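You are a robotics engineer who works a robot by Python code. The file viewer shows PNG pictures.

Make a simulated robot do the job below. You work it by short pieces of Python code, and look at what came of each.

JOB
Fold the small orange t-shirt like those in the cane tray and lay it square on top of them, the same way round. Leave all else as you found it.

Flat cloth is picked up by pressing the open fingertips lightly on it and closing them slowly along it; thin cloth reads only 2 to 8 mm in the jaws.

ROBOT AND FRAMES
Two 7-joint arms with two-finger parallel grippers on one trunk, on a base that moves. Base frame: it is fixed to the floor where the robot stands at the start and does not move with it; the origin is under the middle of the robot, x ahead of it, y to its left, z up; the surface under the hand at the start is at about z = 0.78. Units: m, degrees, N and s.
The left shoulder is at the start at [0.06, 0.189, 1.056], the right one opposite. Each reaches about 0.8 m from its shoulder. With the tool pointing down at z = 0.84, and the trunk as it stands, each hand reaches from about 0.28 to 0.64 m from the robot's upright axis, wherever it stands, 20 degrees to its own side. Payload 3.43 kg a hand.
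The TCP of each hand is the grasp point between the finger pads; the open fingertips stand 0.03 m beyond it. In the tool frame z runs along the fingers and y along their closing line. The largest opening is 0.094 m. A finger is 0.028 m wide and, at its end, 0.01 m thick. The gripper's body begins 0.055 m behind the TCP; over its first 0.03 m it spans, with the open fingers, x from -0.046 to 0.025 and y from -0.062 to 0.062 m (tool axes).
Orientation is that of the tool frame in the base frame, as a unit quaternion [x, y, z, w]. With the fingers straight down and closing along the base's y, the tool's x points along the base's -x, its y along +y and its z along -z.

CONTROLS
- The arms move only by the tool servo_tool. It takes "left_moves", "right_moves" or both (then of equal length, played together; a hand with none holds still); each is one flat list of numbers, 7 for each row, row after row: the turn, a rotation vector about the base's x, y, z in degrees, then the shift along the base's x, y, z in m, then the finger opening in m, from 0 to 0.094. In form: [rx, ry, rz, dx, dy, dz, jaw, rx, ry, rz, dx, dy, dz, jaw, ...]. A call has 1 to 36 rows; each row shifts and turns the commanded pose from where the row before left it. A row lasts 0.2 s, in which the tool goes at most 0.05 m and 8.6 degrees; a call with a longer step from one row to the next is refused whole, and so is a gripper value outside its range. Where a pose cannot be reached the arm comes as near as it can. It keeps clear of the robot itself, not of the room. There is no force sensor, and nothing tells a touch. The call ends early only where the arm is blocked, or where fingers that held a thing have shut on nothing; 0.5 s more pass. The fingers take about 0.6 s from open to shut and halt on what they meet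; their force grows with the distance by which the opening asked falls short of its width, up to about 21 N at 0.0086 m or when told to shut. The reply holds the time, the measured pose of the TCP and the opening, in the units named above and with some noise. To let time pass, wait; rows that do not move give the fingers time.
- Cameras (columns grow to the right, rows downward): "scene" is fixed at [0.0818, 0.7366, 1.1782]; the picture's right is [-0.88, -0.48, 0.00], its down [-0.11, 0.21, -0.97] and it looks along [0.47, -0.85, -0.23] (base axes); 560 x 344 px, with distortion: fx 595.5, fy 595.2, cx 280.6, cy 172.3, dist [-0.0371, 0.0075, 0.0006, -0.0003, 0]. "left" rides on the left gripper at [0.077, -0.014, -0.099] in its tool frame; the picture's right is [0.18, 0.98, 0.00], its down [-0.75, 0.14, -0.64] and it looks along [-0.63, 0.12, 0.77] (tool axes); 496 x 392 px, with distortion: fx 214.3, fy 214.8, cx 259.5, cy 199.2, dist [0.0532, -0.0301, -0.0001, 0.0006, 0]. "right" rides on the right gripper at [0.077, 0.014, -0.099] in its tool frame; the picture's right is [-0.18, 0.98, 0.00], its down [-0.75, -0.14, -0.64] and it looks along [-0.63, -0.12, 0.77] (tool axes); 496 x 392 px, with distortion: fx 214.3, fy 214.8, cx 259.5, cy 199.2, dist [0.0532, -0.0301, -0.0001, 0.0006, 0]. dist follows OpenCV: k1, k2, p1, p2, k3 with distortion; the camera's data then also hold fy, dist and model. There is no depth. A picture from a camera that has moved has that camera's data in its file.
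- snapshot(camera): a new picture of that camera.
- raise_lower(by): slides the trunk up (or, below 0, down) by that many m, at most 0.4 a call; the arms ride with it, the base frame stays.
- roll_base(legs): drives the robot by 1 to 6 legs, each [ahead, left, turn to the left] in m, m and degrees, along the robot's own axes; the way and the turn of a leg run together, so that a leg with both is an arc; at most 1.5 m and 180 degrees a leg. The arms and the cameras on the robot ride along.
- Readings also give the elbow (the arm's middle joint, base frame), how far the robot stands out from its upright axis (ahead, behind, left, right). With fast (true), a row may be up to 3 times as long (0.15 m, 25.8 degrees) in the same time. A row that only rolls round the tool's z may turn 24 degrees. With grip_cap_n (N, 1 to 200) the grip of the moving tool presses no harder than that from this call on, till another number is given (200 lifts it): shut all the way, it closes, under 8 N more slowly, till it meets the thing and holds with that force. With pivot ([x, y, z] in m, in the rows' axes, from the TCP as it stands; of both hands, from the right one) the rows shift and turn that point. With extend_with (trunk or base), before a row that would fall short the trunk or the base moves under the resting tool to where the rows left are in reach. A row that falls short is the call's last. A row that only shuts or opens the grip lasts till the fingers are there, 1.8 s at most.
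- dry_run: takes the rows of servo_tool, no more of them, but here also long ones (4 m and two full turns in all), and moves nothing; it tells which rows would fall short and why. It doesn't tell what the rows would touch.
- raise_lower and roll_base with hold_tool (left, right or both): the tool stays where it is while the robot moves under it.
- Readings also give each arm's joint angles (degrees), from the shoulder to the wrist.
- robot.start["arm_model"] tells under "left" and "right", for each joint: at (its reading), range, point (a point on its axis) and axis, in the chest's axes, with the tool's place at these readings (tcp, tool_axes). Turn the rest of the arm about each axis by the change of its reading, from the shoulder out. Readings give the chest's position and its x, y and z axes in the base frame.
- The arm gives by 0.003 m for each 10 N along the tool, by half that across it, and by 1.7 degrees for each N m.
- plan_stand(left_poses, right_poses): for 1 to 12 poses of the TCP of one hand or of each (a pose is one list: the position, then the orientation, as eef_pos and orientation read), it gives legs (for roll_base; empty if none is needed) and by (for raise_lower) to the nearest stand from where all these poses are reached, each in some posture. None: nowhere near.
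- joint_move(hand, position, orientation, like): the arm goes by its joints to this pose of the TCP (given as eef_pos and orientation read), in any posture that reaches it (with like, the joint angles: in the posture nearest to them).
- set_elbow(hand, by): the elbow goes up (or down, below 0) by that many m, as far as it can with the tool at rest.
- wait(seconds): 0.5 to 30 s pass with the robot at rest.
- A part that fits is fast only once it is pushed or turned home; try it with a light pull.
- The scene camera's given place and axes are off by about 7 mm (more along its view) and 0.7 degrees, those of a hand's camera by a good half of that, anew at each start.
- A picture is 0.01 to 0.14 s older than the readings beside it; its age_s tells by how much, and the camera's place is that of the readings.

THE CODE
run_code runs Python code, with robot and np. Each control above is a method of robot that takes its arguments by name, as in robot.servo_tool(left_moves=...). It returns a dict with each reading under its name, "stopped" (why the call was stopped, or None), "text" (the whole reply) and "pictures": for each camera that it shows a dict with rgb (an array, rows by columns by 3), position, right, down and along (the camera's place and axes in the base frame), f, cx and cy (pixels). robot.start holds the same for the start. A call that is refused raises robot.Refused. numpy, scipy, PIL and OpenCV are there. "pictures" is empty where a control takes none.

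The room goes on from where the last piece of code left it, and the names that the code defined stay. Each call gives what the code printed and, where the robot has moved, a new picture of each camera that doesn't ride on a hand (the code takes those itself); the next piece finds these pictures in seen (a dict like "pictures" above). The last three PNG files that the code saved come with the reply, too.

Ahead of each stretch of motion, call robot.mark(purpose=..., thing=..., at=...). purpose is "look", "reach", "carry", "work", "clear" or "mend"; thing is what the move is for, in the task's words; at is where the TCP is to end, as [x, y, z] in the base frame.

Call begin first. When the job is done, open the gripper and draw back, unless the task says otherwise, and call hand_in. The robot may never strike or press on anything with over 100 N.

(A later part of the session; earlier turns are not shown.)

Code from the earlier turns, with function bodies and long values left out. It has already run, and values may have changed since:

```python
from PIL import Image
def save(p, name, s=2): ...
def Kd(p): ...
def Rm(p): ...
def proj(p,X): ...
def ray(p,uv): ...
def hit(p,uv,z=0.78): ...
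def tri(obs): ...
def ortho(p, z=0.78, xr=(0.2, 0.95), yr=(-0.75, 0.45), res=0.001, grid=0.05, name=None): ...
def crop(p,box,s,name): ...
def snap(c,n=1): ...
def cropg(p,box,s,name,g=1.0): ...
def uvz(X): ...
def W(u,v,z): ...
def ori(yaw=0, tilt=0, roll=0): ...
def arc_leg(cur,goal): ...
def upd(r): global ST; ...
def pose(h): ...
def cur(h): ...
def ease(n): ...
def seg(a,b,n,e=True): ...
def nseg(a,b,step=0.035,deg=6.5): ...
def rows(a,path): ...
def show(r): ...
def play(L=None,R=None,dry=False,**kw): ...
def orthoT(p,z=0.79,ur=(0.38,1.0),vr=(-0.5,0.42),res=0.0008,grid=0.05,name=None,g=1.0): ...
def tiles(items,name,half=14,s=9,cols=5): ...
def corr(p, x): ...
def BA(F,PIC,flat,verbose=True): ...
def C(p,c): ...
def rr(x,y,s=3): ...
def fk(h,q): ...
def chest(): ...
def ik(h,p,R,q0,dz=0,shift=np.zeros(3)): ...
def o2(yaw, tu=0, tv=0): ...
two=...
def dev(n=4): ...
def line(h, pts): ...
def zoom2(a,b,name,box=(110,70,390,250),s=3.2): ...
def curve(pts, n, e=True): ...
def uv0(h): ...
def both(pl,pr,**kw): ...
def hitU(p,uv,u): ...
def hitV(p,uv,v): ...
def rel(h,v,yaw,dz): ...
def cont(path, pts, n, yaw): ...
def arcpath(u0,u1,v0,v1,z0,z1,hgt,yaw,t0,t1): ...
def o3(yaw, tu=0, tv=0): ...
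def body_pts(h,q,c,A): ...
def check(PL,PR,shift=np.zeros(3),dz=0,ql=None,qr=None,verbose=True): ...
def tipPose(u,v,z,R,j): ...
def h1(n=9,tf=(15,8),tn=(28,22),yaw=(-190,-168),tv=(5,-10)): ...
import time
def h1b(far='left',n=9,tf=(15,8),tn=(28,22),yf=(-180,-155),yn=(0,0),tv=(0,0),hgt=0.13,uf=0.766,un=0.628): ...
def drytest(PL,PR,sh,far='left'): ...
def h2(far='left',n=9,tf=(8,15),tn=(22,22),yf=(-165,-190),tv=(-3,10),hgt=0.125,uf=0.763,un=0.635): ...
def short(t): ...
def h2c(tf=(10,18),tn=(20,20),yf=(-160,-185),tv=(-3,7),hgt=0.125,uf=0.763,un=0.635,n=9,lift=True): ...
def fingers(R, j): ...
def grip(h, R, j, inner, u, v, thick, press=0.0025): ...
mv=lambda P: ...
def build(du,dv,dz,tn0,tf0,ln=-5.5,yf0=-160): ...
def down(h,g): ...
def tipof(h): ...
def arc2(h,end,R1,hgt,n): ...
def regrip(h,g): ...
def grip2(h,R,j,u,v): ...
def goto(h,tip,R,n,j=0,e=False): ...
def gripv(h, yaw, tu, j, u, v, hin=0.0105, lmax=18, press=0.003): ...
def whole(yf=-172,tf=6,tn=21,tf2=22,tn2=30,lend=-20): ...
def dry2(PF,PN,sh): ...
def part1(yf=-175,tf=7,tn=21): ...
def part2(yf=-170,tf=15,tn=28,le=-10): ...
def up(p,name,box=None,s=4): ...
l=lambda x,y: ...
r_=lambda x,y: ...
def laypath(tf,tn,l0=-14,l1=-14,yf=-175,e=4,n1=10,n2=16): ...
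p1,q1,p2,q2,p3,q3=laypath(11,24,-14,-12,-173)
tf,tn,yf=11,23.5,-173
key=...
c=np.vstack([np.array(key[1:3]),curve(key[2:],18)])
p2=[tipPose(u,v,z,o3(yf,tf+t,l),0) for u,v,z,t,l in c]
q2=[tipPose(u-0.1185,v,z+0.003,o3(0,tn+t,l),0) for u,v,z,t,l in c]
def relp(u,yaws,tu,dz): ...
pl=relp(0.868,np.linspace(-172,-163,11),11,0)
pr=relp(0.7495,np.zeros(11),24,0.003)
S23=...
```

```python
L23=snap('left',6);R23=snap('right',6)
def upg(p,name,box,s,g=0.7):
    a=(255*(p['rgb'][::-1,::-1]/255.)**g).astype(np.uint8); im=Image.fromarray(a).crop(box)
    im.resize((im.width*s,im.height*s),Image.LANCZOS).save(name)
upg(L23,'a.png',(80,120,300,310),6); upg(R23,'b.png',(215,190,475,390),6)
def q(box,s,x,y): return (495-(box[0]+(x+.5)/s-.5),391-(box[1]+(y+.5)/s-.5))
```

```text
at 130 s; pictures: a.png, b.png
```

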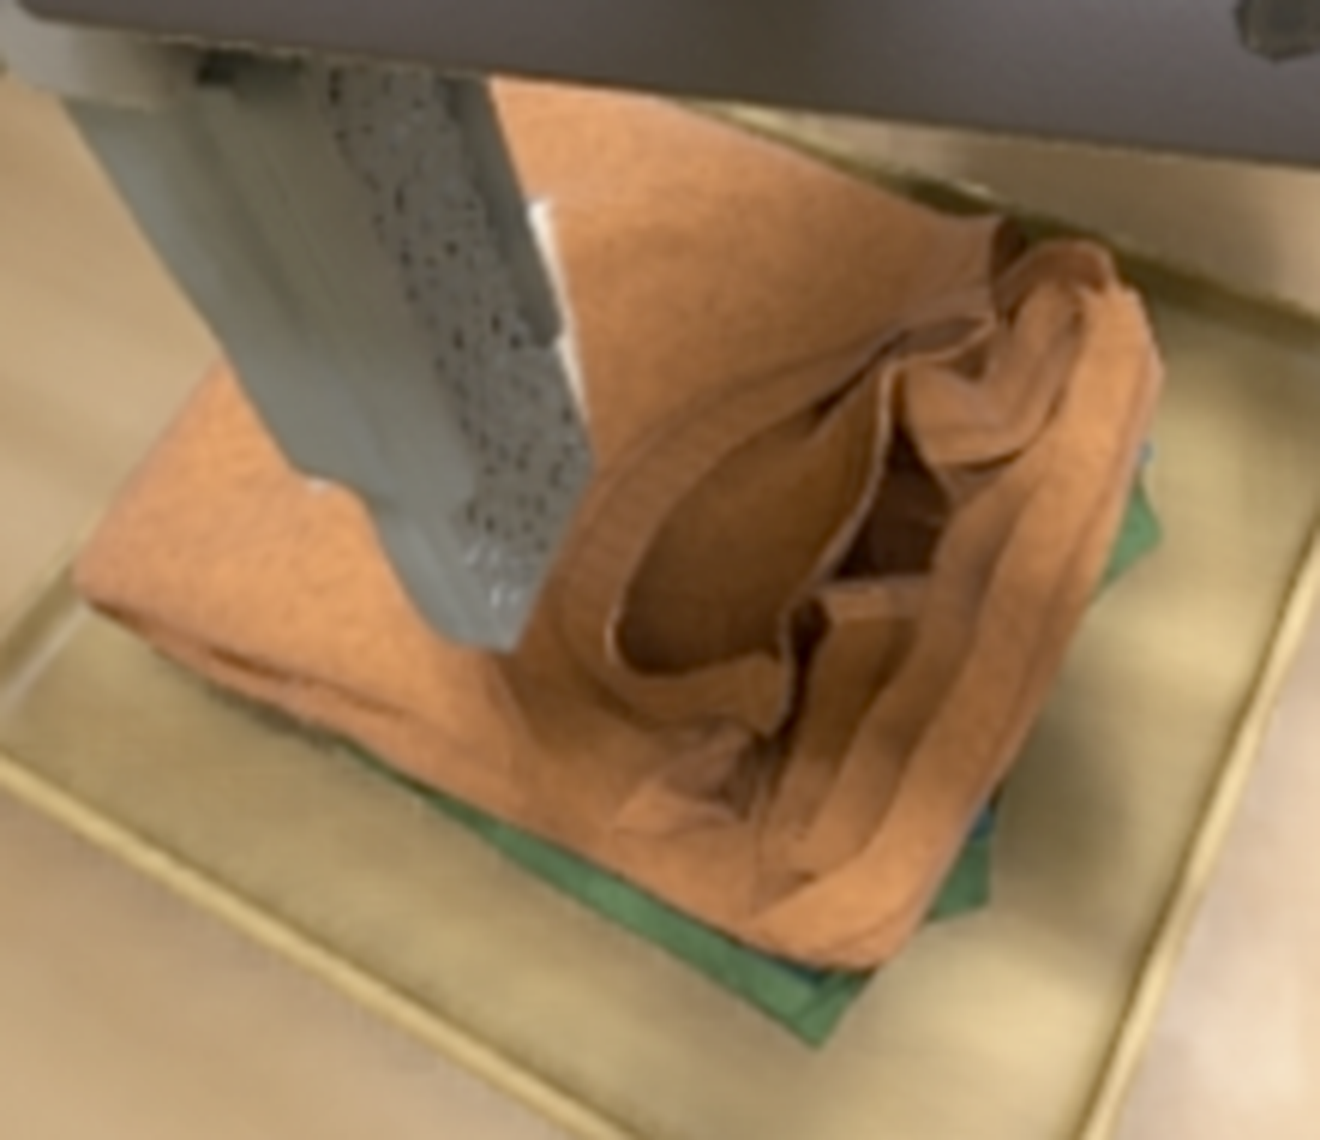

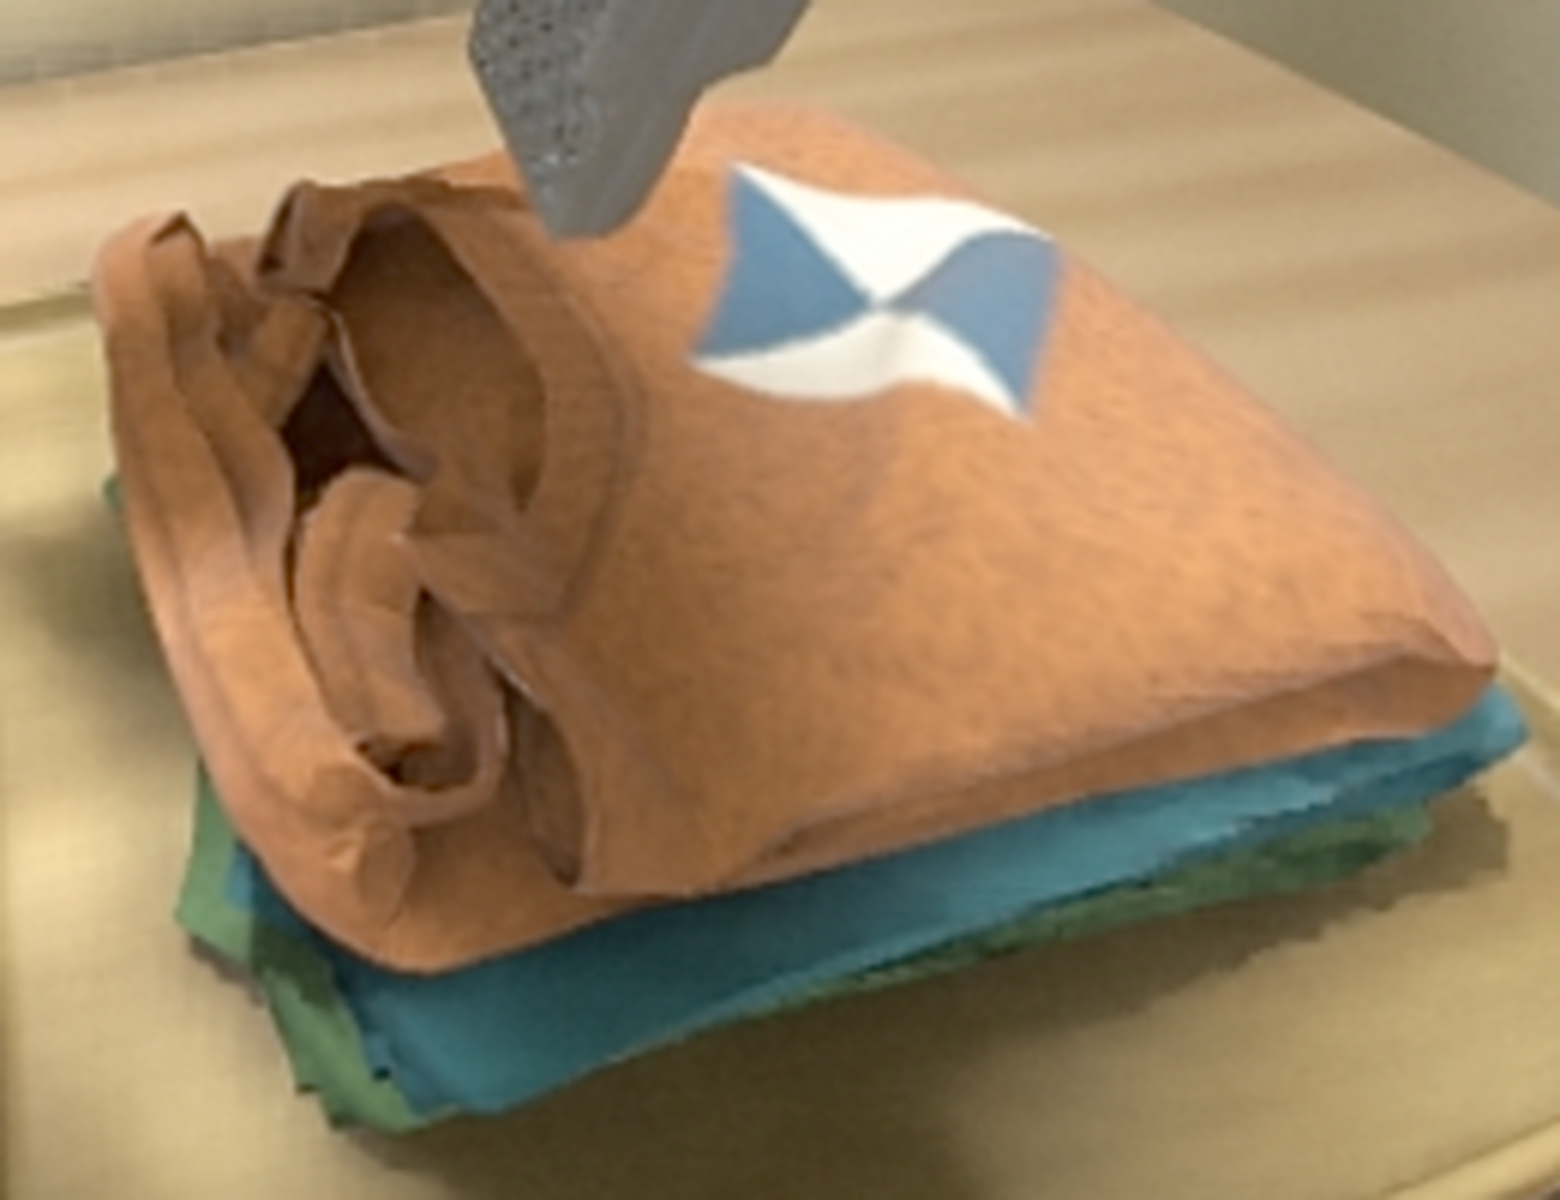

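```python
Lc=C(L23,'L');Rc=C(R23,'R');Sc=C(S23,'S')
la=lambda x,y:(Lc,q((80,120),6,x,y)); rb=lambda x,y:(Rc,q((215,190),6,x,y)); sc=lambda x,y:(Sc,(270+(x+.5)/8-.5,100+(y+.5)/8-.5))
for k,o in {'neckN':[la(890,365),rb(400,540)],'neckF':[la(778,655),rb(330,290)],'neckF2':[la(775,728),rb(300,185)],'shN':[la(997,220),rb(578,887)],
'neckline':[la(680,495),rb(545,400)],'kite':[rb(880,305),sc(872,428)],'kiteTop':[rb(690,360),sc(778,483)],'kiteNear':[rb(1030,422),sc(948,435)],'kiteFar':[rb(735,160),sc(765,402)],
'hemN':[la(1130,290),rb(375,850)],'hemF':[la(880,960),rb(110,245)],'hemFtip':[la(745,925),rb(185,215)],'foldN':[rb(1497,660),sc(1160,520)],'foldF':[la(75,580),rb(790,110)],
'flapN edge':[la(945,465),rb(345,475)],'flapF edge':[la(820,590),rb(325,320)],'teal foldN':[rb(1528,735),sc(1190,575)],'green colN':[la(1160,535),rb(175,915)]}.items():
    X,e=tri(o); print(k,uvz(X)[0],[x.tolist() for x in e])
```

```text
neckN [ 0.776 -0.267  0.867] [[-6.5, -3.3], [-8.0, 4.4]]
neckF [ 0.841 -0.266  0.864] [[-0.0, -0.0], [-0.0, 0.0]]
neckF2 [ 0.856 -0.26   0.88 ] [[4.1, 2.6], [3.5, -1.6]]
shN [ 0.724 -0.271  0.856] [[-4.0, -2.1], [-6.9, 3.5]]
neckline [ 0.816 -0.307  0.848] [[-2.2, -1.4], [-2.4, 1.4]]
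kite [ 0.801 -0.365  0.868] [[-1.8, -0.8], [-0.7, -0.1]]
kiteTop [ 0.811 -0.333  0.853] [[-1.6, -1.0], [-0.8, -0.3]]
kiteNear [ 0.768 -0.365  0.871] [[-0.6, -0.2], [-0.2, 0.0]]
kiteFar [ 0.851 -0.366  0.869] [[-1.7, -1.1], [-0.9, -0.4]]
hemN [ 0.731 -0.24   0.86 ] [[-0.5, -0.2], [-0.9, 0.3]]
hemF [ 0.879 -0.223  0.858] [[-0.5, -0.2], [-0.4, 0.1]]
hemFtip [ 0.885 -0.245  0.859] [[-2.2, -1.1], [-1.6, 0.7]]
foldN [ 0.73  -0.421  0.843] [[-2.2, -0.3], [-0.6, 0.2]]
foldF [ 0.89  -0.407  0.855] [[-2.4, -1.5], [-1.7, 1.4]]
flapN edge [ 0.791 -0.255  0.864] [[-0.8, -0.4], [-1.0, 0.4]]
flapF edge [ 0.827 -0.263  0.868] [[-1.1, -0.6], [-1.1, 0.5]]
teal foldN [ 0.727 -0.432  0.824] [[-2.8, -0.4], [-0.8, 0.3]]
green colN [ 0.758 -0.214  0.806] [[-1.8, -0.7], [-2.6, 1.0]]
at 130 s; pictures: none, as the robot has not moved
```

```python
def fpose(u,v,z,R,j,side=-1):
    # pose that puts the pad-tip centre of the finger on that side at (u,v,z)
    return (W(u,v,z)-fingers(R,max(j,0.004))[side][1],R,j)
RFa=o3(-177,10,8); RNa=o3(0,19,8)
gl=fpose(0.872,-0.256,0.884,RFa,0.05); gr=fpose(0.740,-0.258,0.884,RNa,0.05)
robot.mark(purpose='mend',thing='curled hem of the folded orange t-shirt',at=list(gl[0]))
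if both(seg(cur('left'),gl,6),seg(cur('right'),gr,6)):
    L24=snap('left',4);R24=snap('right',4);S24=snap('scene',4)
    upg(L24,'a.png',(120,130,380,330),5); upg(R24,'b.png',(120,130,380,330),5); cropg(S24,(290,120,430,210),10,'s.png',0.7)
```

```text
left [ 0.8651 -0.235   0.9158] zaxis [ 0.166  0.139 -0.976] open 0.0496 q [-21.4, 67.1, 3.4, 66.0, -17.8, 38.7, -141.5]
right [ 0.73   -0.2364  0.9144] zaxis [ 0.32   0.132 -0.938] open 0.05 q [-30.9, 26.5, 52.8, 78.3, -54.0, 3.8, 83.2]
t 131.5 stopped None chest z 1.2073
at 132 s; pictures: scene, a.png, b.png, s.png
```

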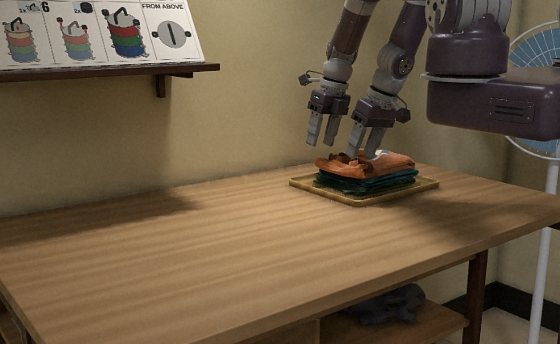

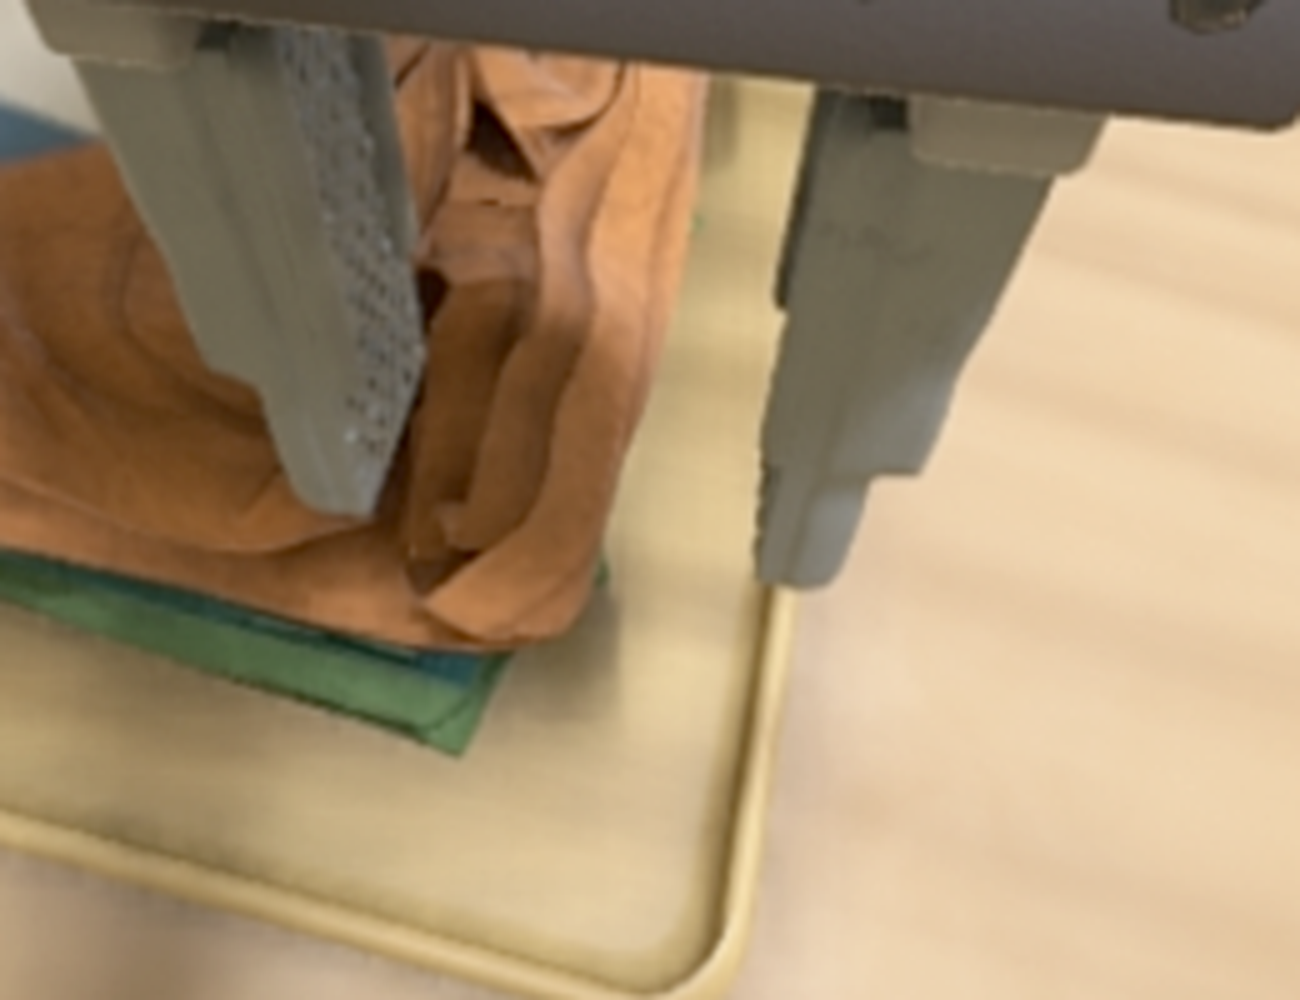

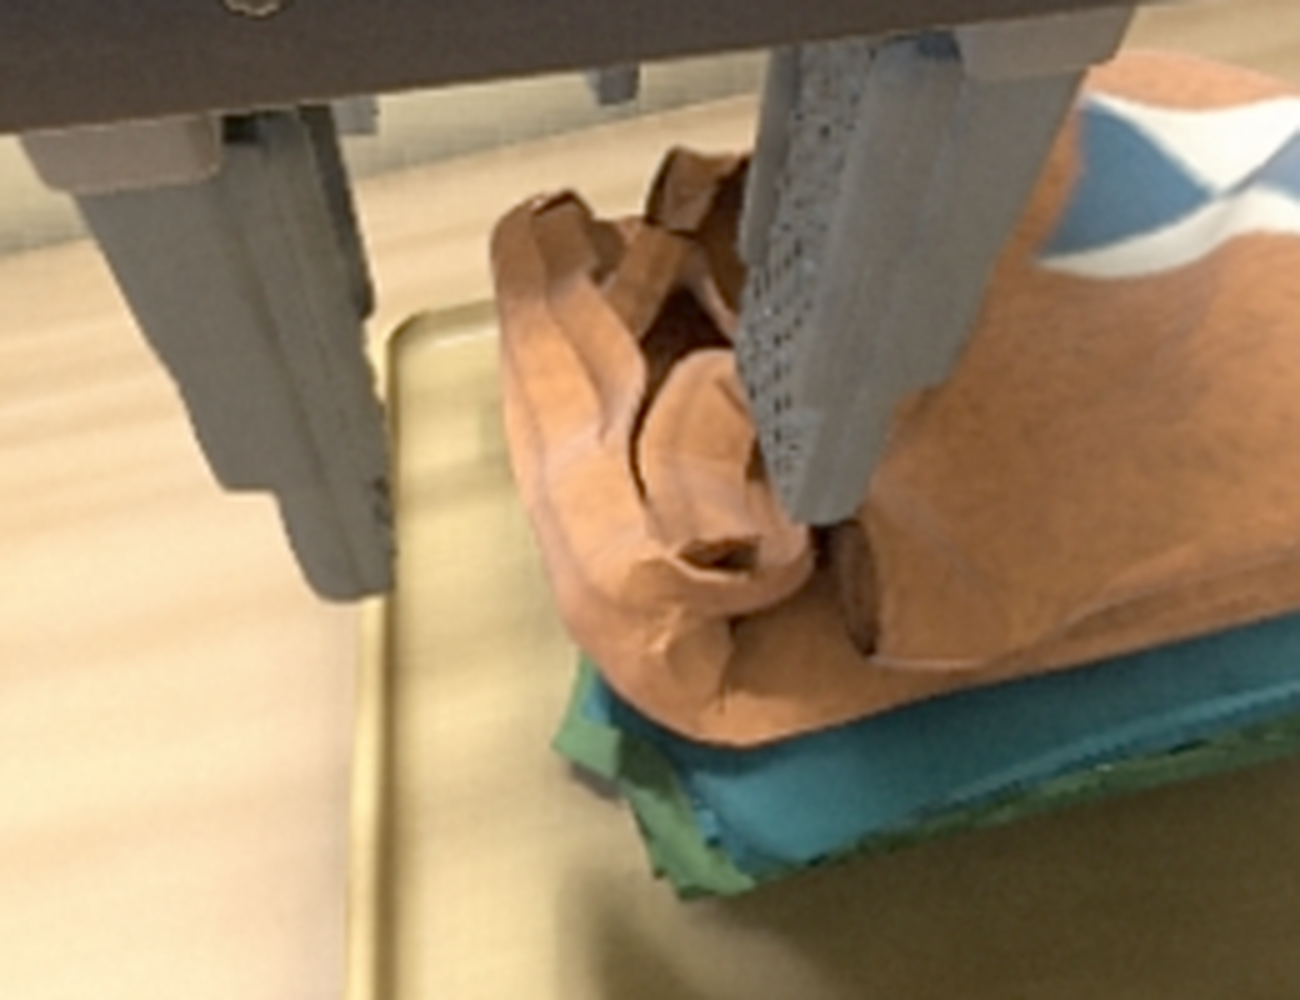

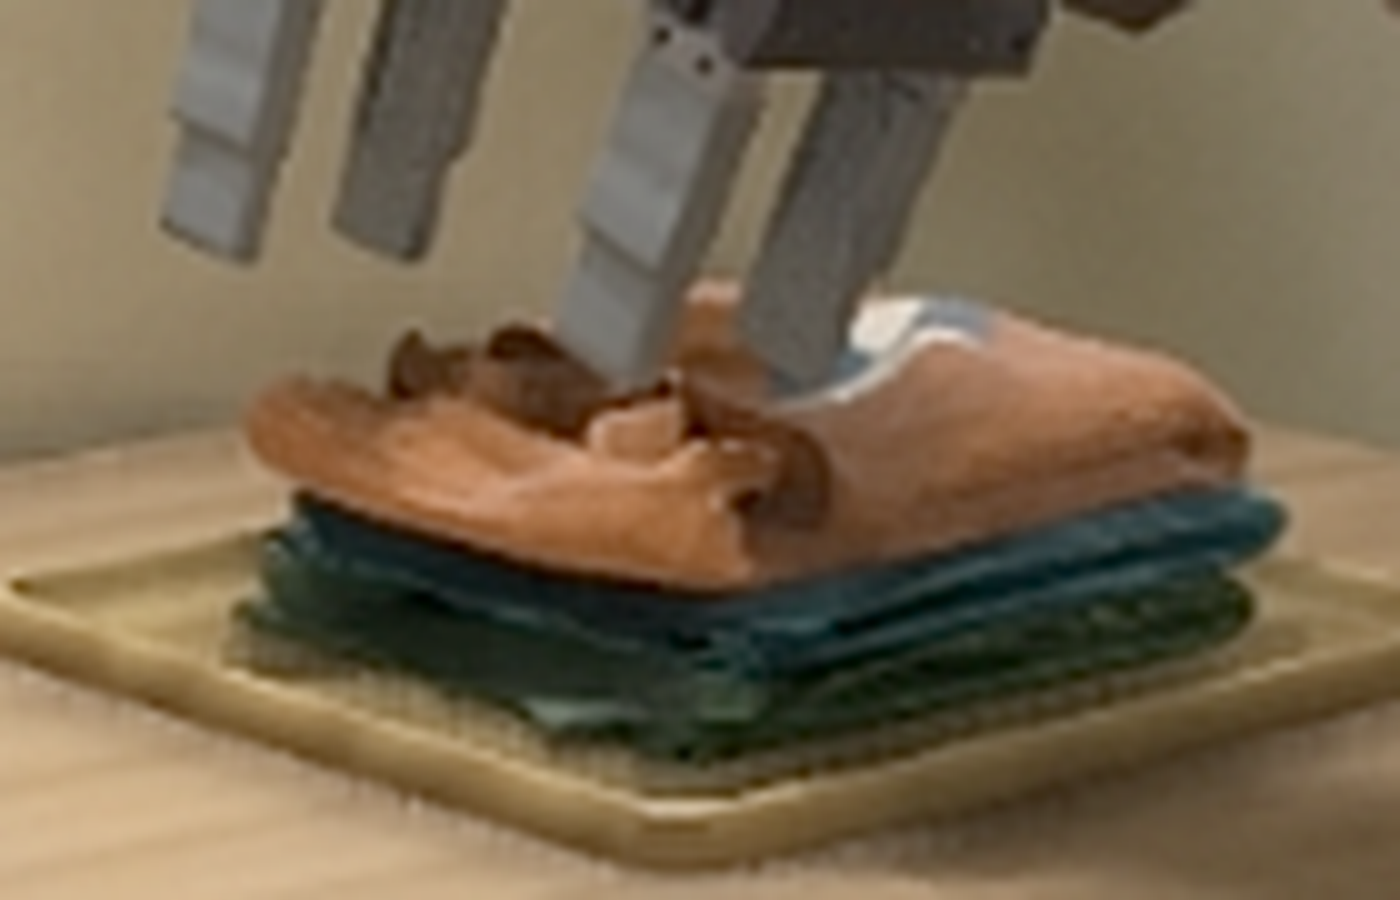

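```python
def fpath(u,R,pts):
    return [fpose(u,v,z,R,j) for v,z,j in pts]
pl=fpath(0.872,RFa,[(-0.255,0.872,0.05),(-0.258,0.860,0.05),(-0.259,0.850,0.05),(-0.257,0.845,0.05),(-0.250,0.844,0.05),(-0.242,0.844,0.05),(-0.234,0.844,0.05),(-0.227,0.844,0.05)])
pr=fpath(0.739,RNa,[(-0.262,0.872,0.05),(-0.267,0.860,0.05),(-0.268,0.849,0.05),(-0.265,0.843,0.05),(-0.257,0.842,0.05),(-0.248,0.842,0.05),(-0.239,0.842,0.05),(-0.232,0.842,0.05)])
if both(pl,pr):
    dev(1)
    L25=snap('left',4);R25=snap('right',4);S25=snap('scene',4)
    upg(L25,'a.png',(120,130,380,330),5); upg(R25,'b.png',(120,130,380,330),5); cropg(S25,(290,120,430,210),10,'s.png',0.7)
```

```text
left [ 0.8644 -0.205   0.8757] zaxis [ 0.167  0.138 -0.976] open 0.0496 q [-18.3, 70.3, 5.6, 65.3, -19.5, 33.5, -142.3]
right [ 0.7284 -0.2098  0.8732] zaxis [ 0.322  0.13  -0.938] open 0.05 q [-34.4, 32.5, 59.4, 64.8, -52.5, 5.4, 85.0]
t 133.5 stopped None chest z 1.2073
dev mm (u,v,z,sd) {'left': array([0.2, 2.9, 0.2, 0. ]), 'right': array([-1. ,  1.9,  1.4,  0. ])}
at 134 s; pictures: scene, a.png, b.png, s.png
```

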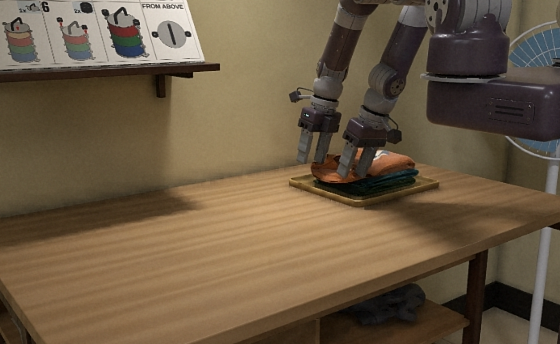

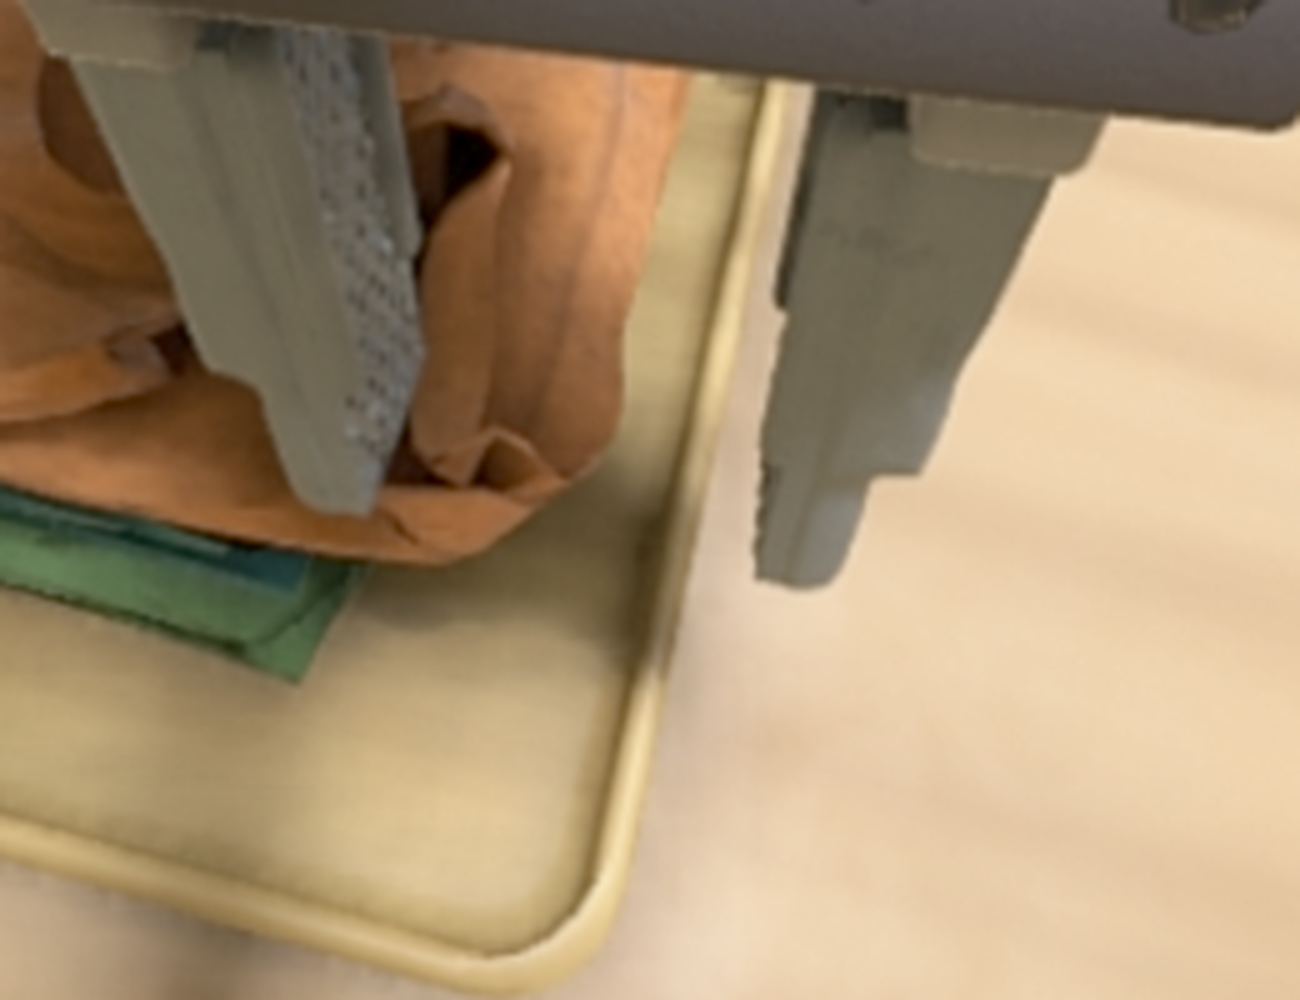

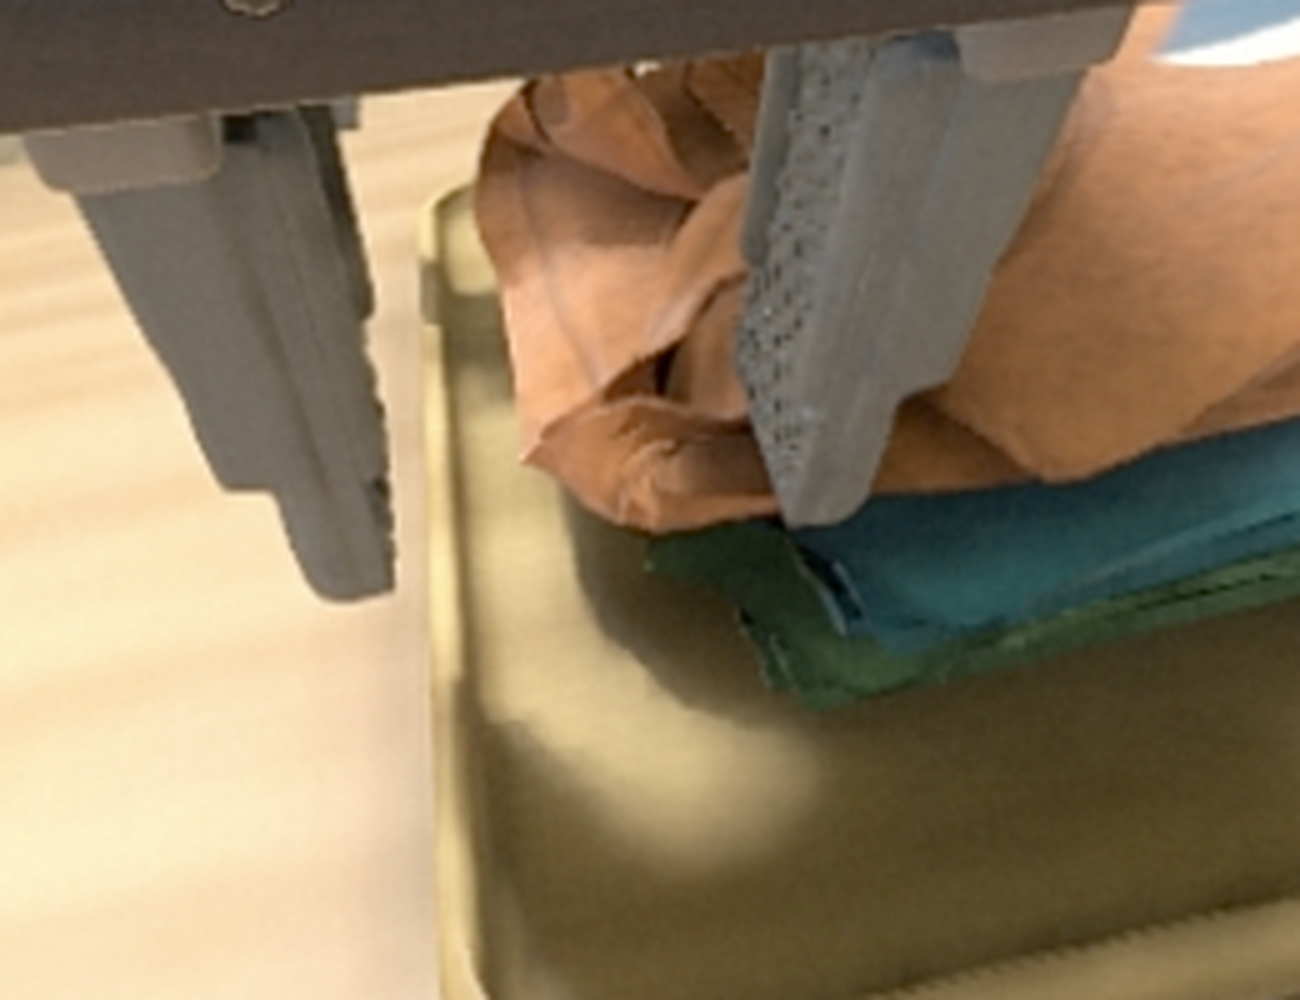

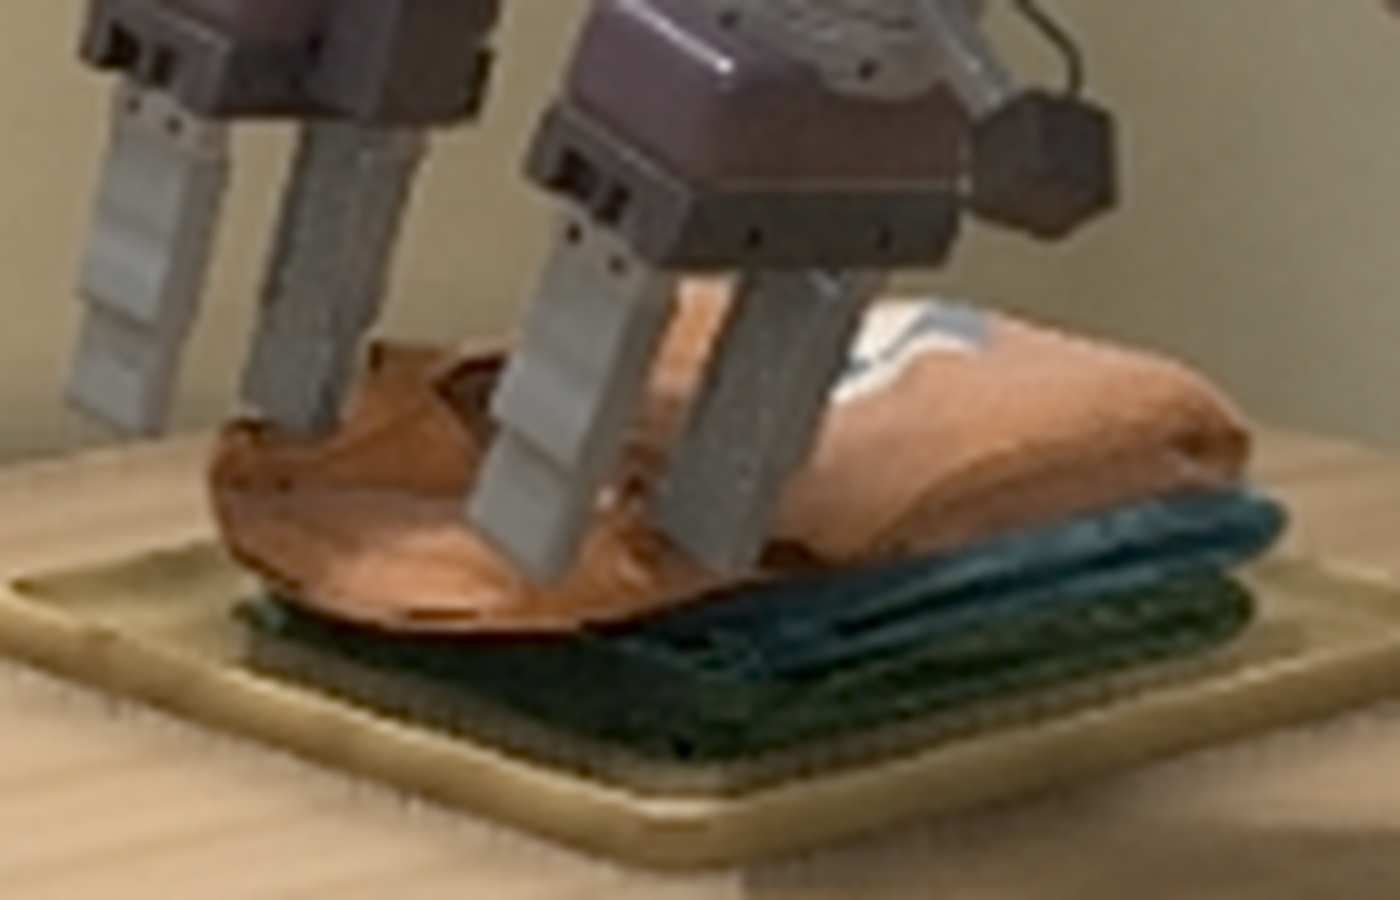

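```python
pl=fpath(0.870,RFa,[(-0.219,0.842,0.05),(-0.211,0.839,0.05),(-0.203,0.836,0.05),(-0.195,0.833,0.05),(-0.187,0.832,0.05),(-0.182,0.842,0.05),(-0.186,0.865,0.05),(-0.205,0.888,0.052),(-0.24,0.90,0.055),(-0.275,0.90,0.055)])
pr=fpath(0.742,RNa,[(-0.223,0.840,0.05),(-0.214,0.837,0.05),(-0.205,0.834,0.05),(-0.196,0.832,0.05),(-0.187,0.831,0.05),(-0.182,0.842,0.05),(-0.186,0.865,0.05),(-0.205,0.888,0.052),(-0.24,0.90,0.055),(-0.275,0.90,0.055)])
if both(pl,pr):
    L26=snap('left',4);R26=snap('right',4);S26=snap('scene',4)
    upg(L26,'a.png',(70,120,400,340),4); upg(R26,'b.png',(110,130,440,350),4); cropg(S26,(290,120,430,210),10,'s.png',0.7)
```

```text
left [ 0.8627 -0.2509  0.9326] zaxis [ 0.174  0.139 -0.975] open 0.0557 q [-23.2, 65.2, 3.9, 65.5, -17.7, 40.6, -140.1]
right [ 0.7318 -0.2501  0.9313] zaxis [ 0.323  0.134 -0.937] open 0.0549 q [-28.7, 24.1, 50.5, 82.9, -46.2, 3.1, 73.1]
t 136.4 stopped None chest z 1.2071
at 136 s; pictures: scene, a.png, b.png, s.png
```

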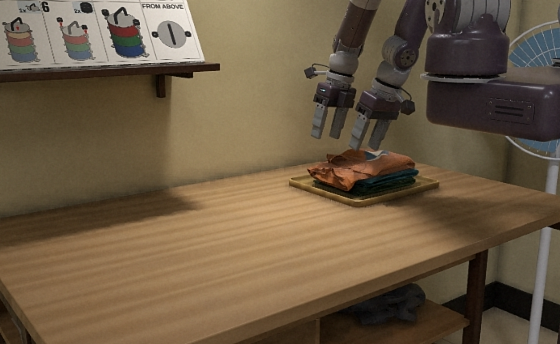

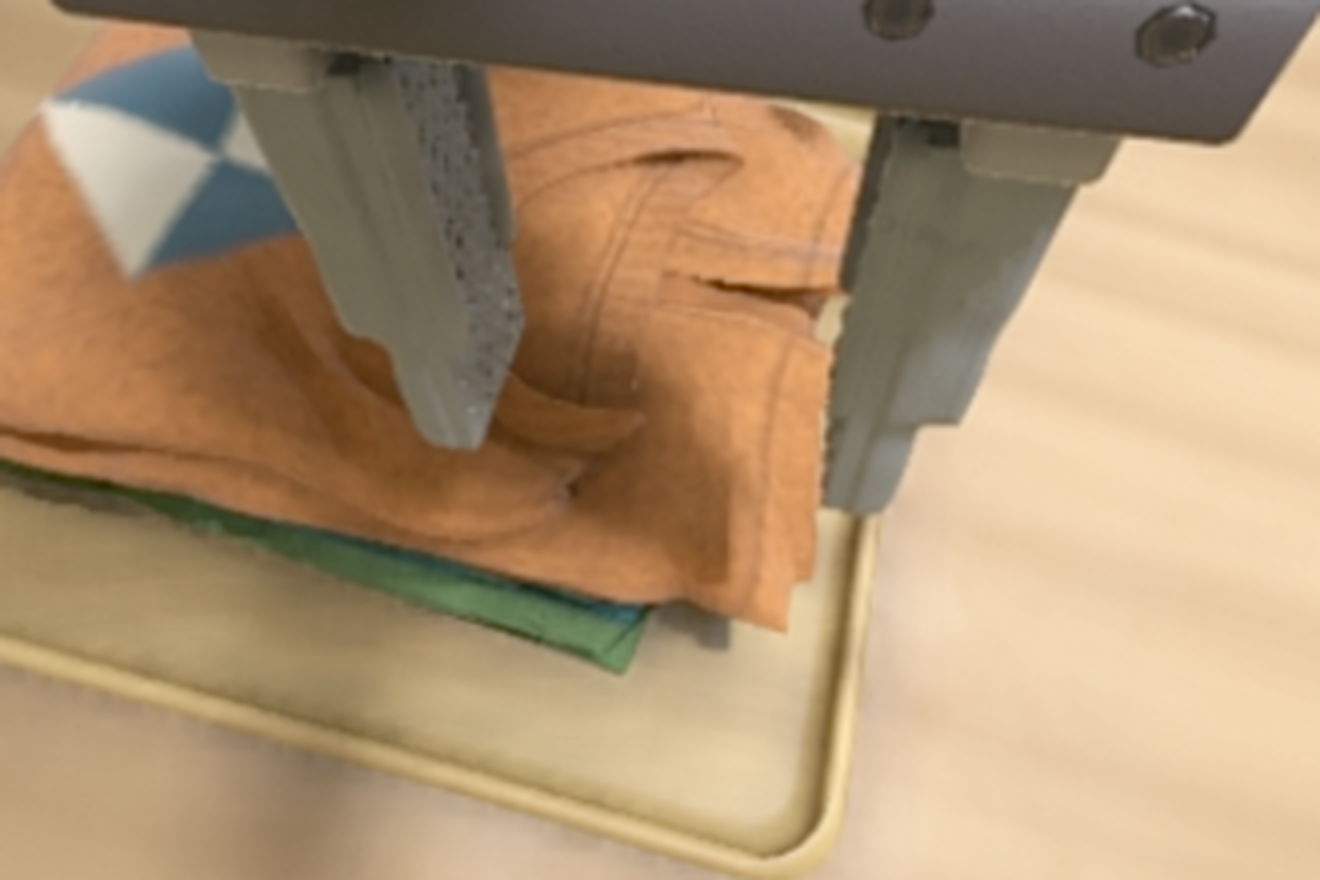

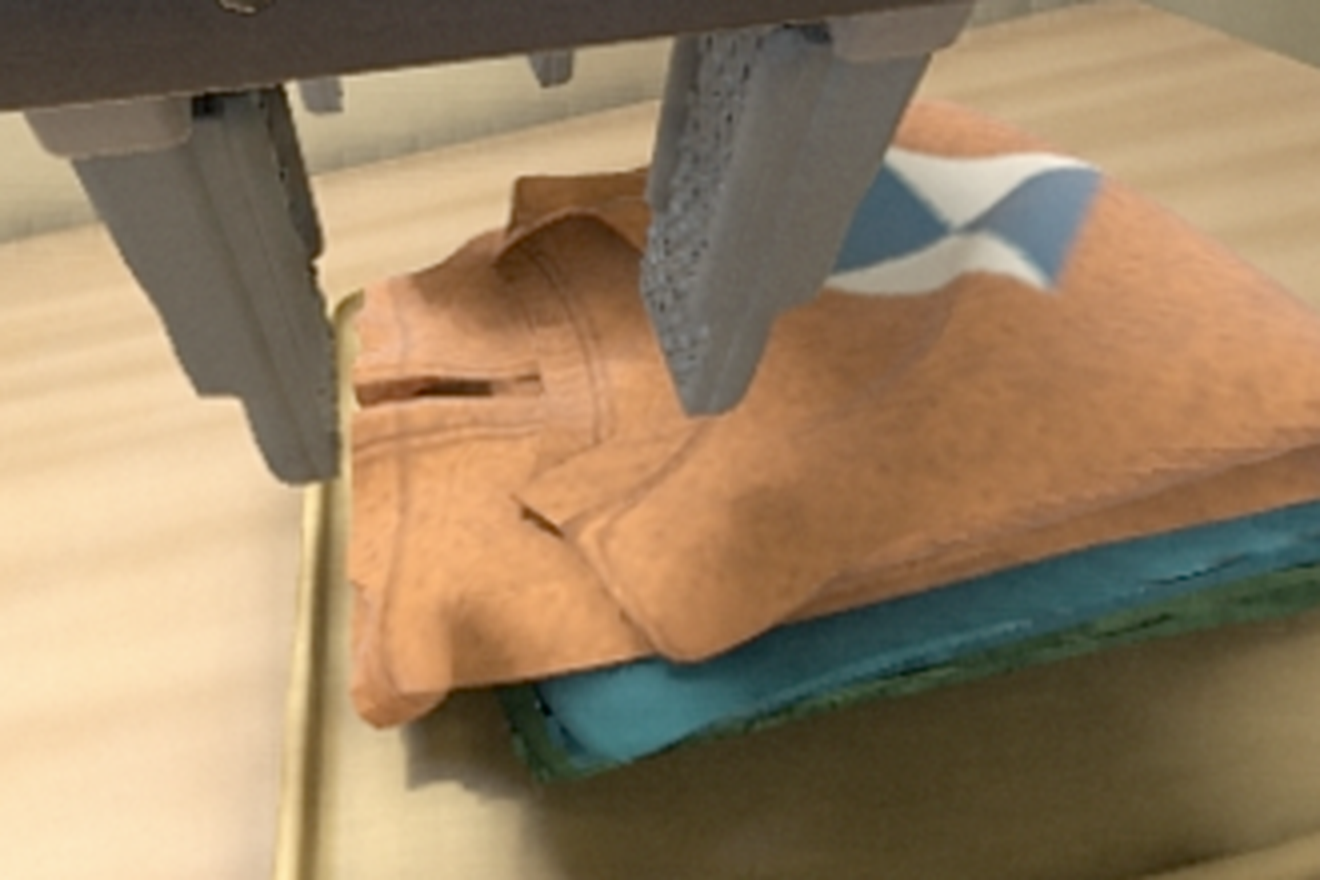

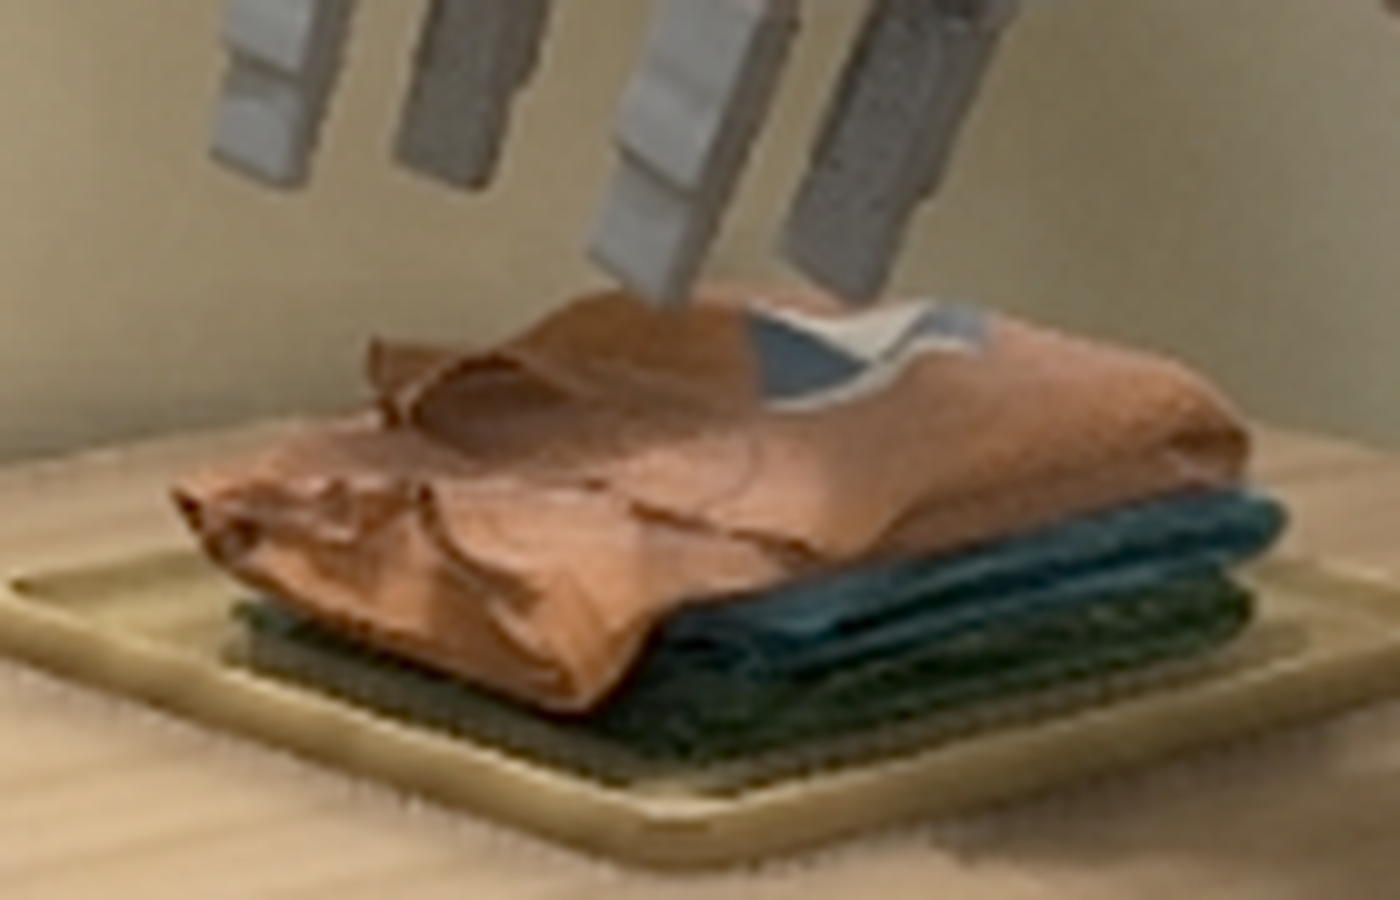

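```python
Lc=C(L26,'L');Rc=C(R26,'R');Sc=C(S26,'S')
la=lambda x,y:(Lc,q((70,120),4,x,y)); rb=lambda x,y:(Rc,q((110,130),4,x,y)); sc=lambda x,y:(Sc,(290+(x+.5)/10-.5,120+(y+.5)/10-.5))
for k,o in {'neckN':[la(742,160),rb(512,497)],'neckF':[la(645,415),rb(495,262)],'shF':[la(570,490),rb(517,180)],'shN':[rb(680,660),sc(820,560)],
'hemF':[la(787,630),sc(172,488)],'hemN':[rb(378,725),sc(575,710)],'flapN':[la(838,295),rb(355,415)],'flapF':[la(820,340),rb(355,385)],'kite':[la(220,155),rb(960,232)],'kiteFar':[la(132,278),sc(750,310)],'kiteBot':[la(42,105),rb(1100,172)],
'green far sh':[la(622,672),sc(240,605)]}.items():
    X,e=tri(o); print(k,uvz(X)[0],[x.tolist() for x in e])
a1=orthoT(Lc,0.84,(0.65,0.95),(-0.5,-0.15),0.0005,g=0.8); b1=orthoT(Rc,0.84,(0.65,0.95),(-0.5,-0.15),0.0005,g=0.8)
Image.fromarray(np.hstack([a1,b1])).save('o1.png'); two(L26,R26,'h.png',1.8)
```

```text
neckN [ 0.762 -0.242  0.85 ] [[-1.9, -0.4], [-2.5, 0.6]]
neckF [ 0.848 -0.248  0.857] [[-1.3, -0.4], [-1.0, 0.2]]
shF [ 0.873 -0.26   0.87 ] [[0.1, 0.0], [0.1, -0.0]]
shN [ 0.723 -0.265  0.839] [[0.5, 0.5], [0.2, 0.1]]
hemF [ 0.882 -0.202  0.835] [[-1.2, -1.8], [0.7, 0.1]]
hemN [ 0.738 -0.2    0.812] [[-1.5, -2.0], [-0.8, -0.5]]
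flapN [ 0.798 -0.206  0.852] [[-3.4, -0.3], [-3.4, 0.4]]
flapF [ 0.811 -0.207  0.851] [[-4.8, -0.5], [-4.5, 0.5]]
kite [ 0.812 -0.373  0.856] [[-0.8, -0.6], [-0.8, 0.5]]
kiteFar [ 0.853 -0.37   0.865] [[0.0, 0.0], [-0.0, 0.0]]
kiteBot [ 0.817 -0.414  0.863] [[-1.7, -1.2], [-1.4, 1.1]]
green far sh [ 0.897 -0.236  0.797] [[-0.5, -0.9], [0.4, 0.0]]
at 136 s; pictures: o1.png, h.png
```

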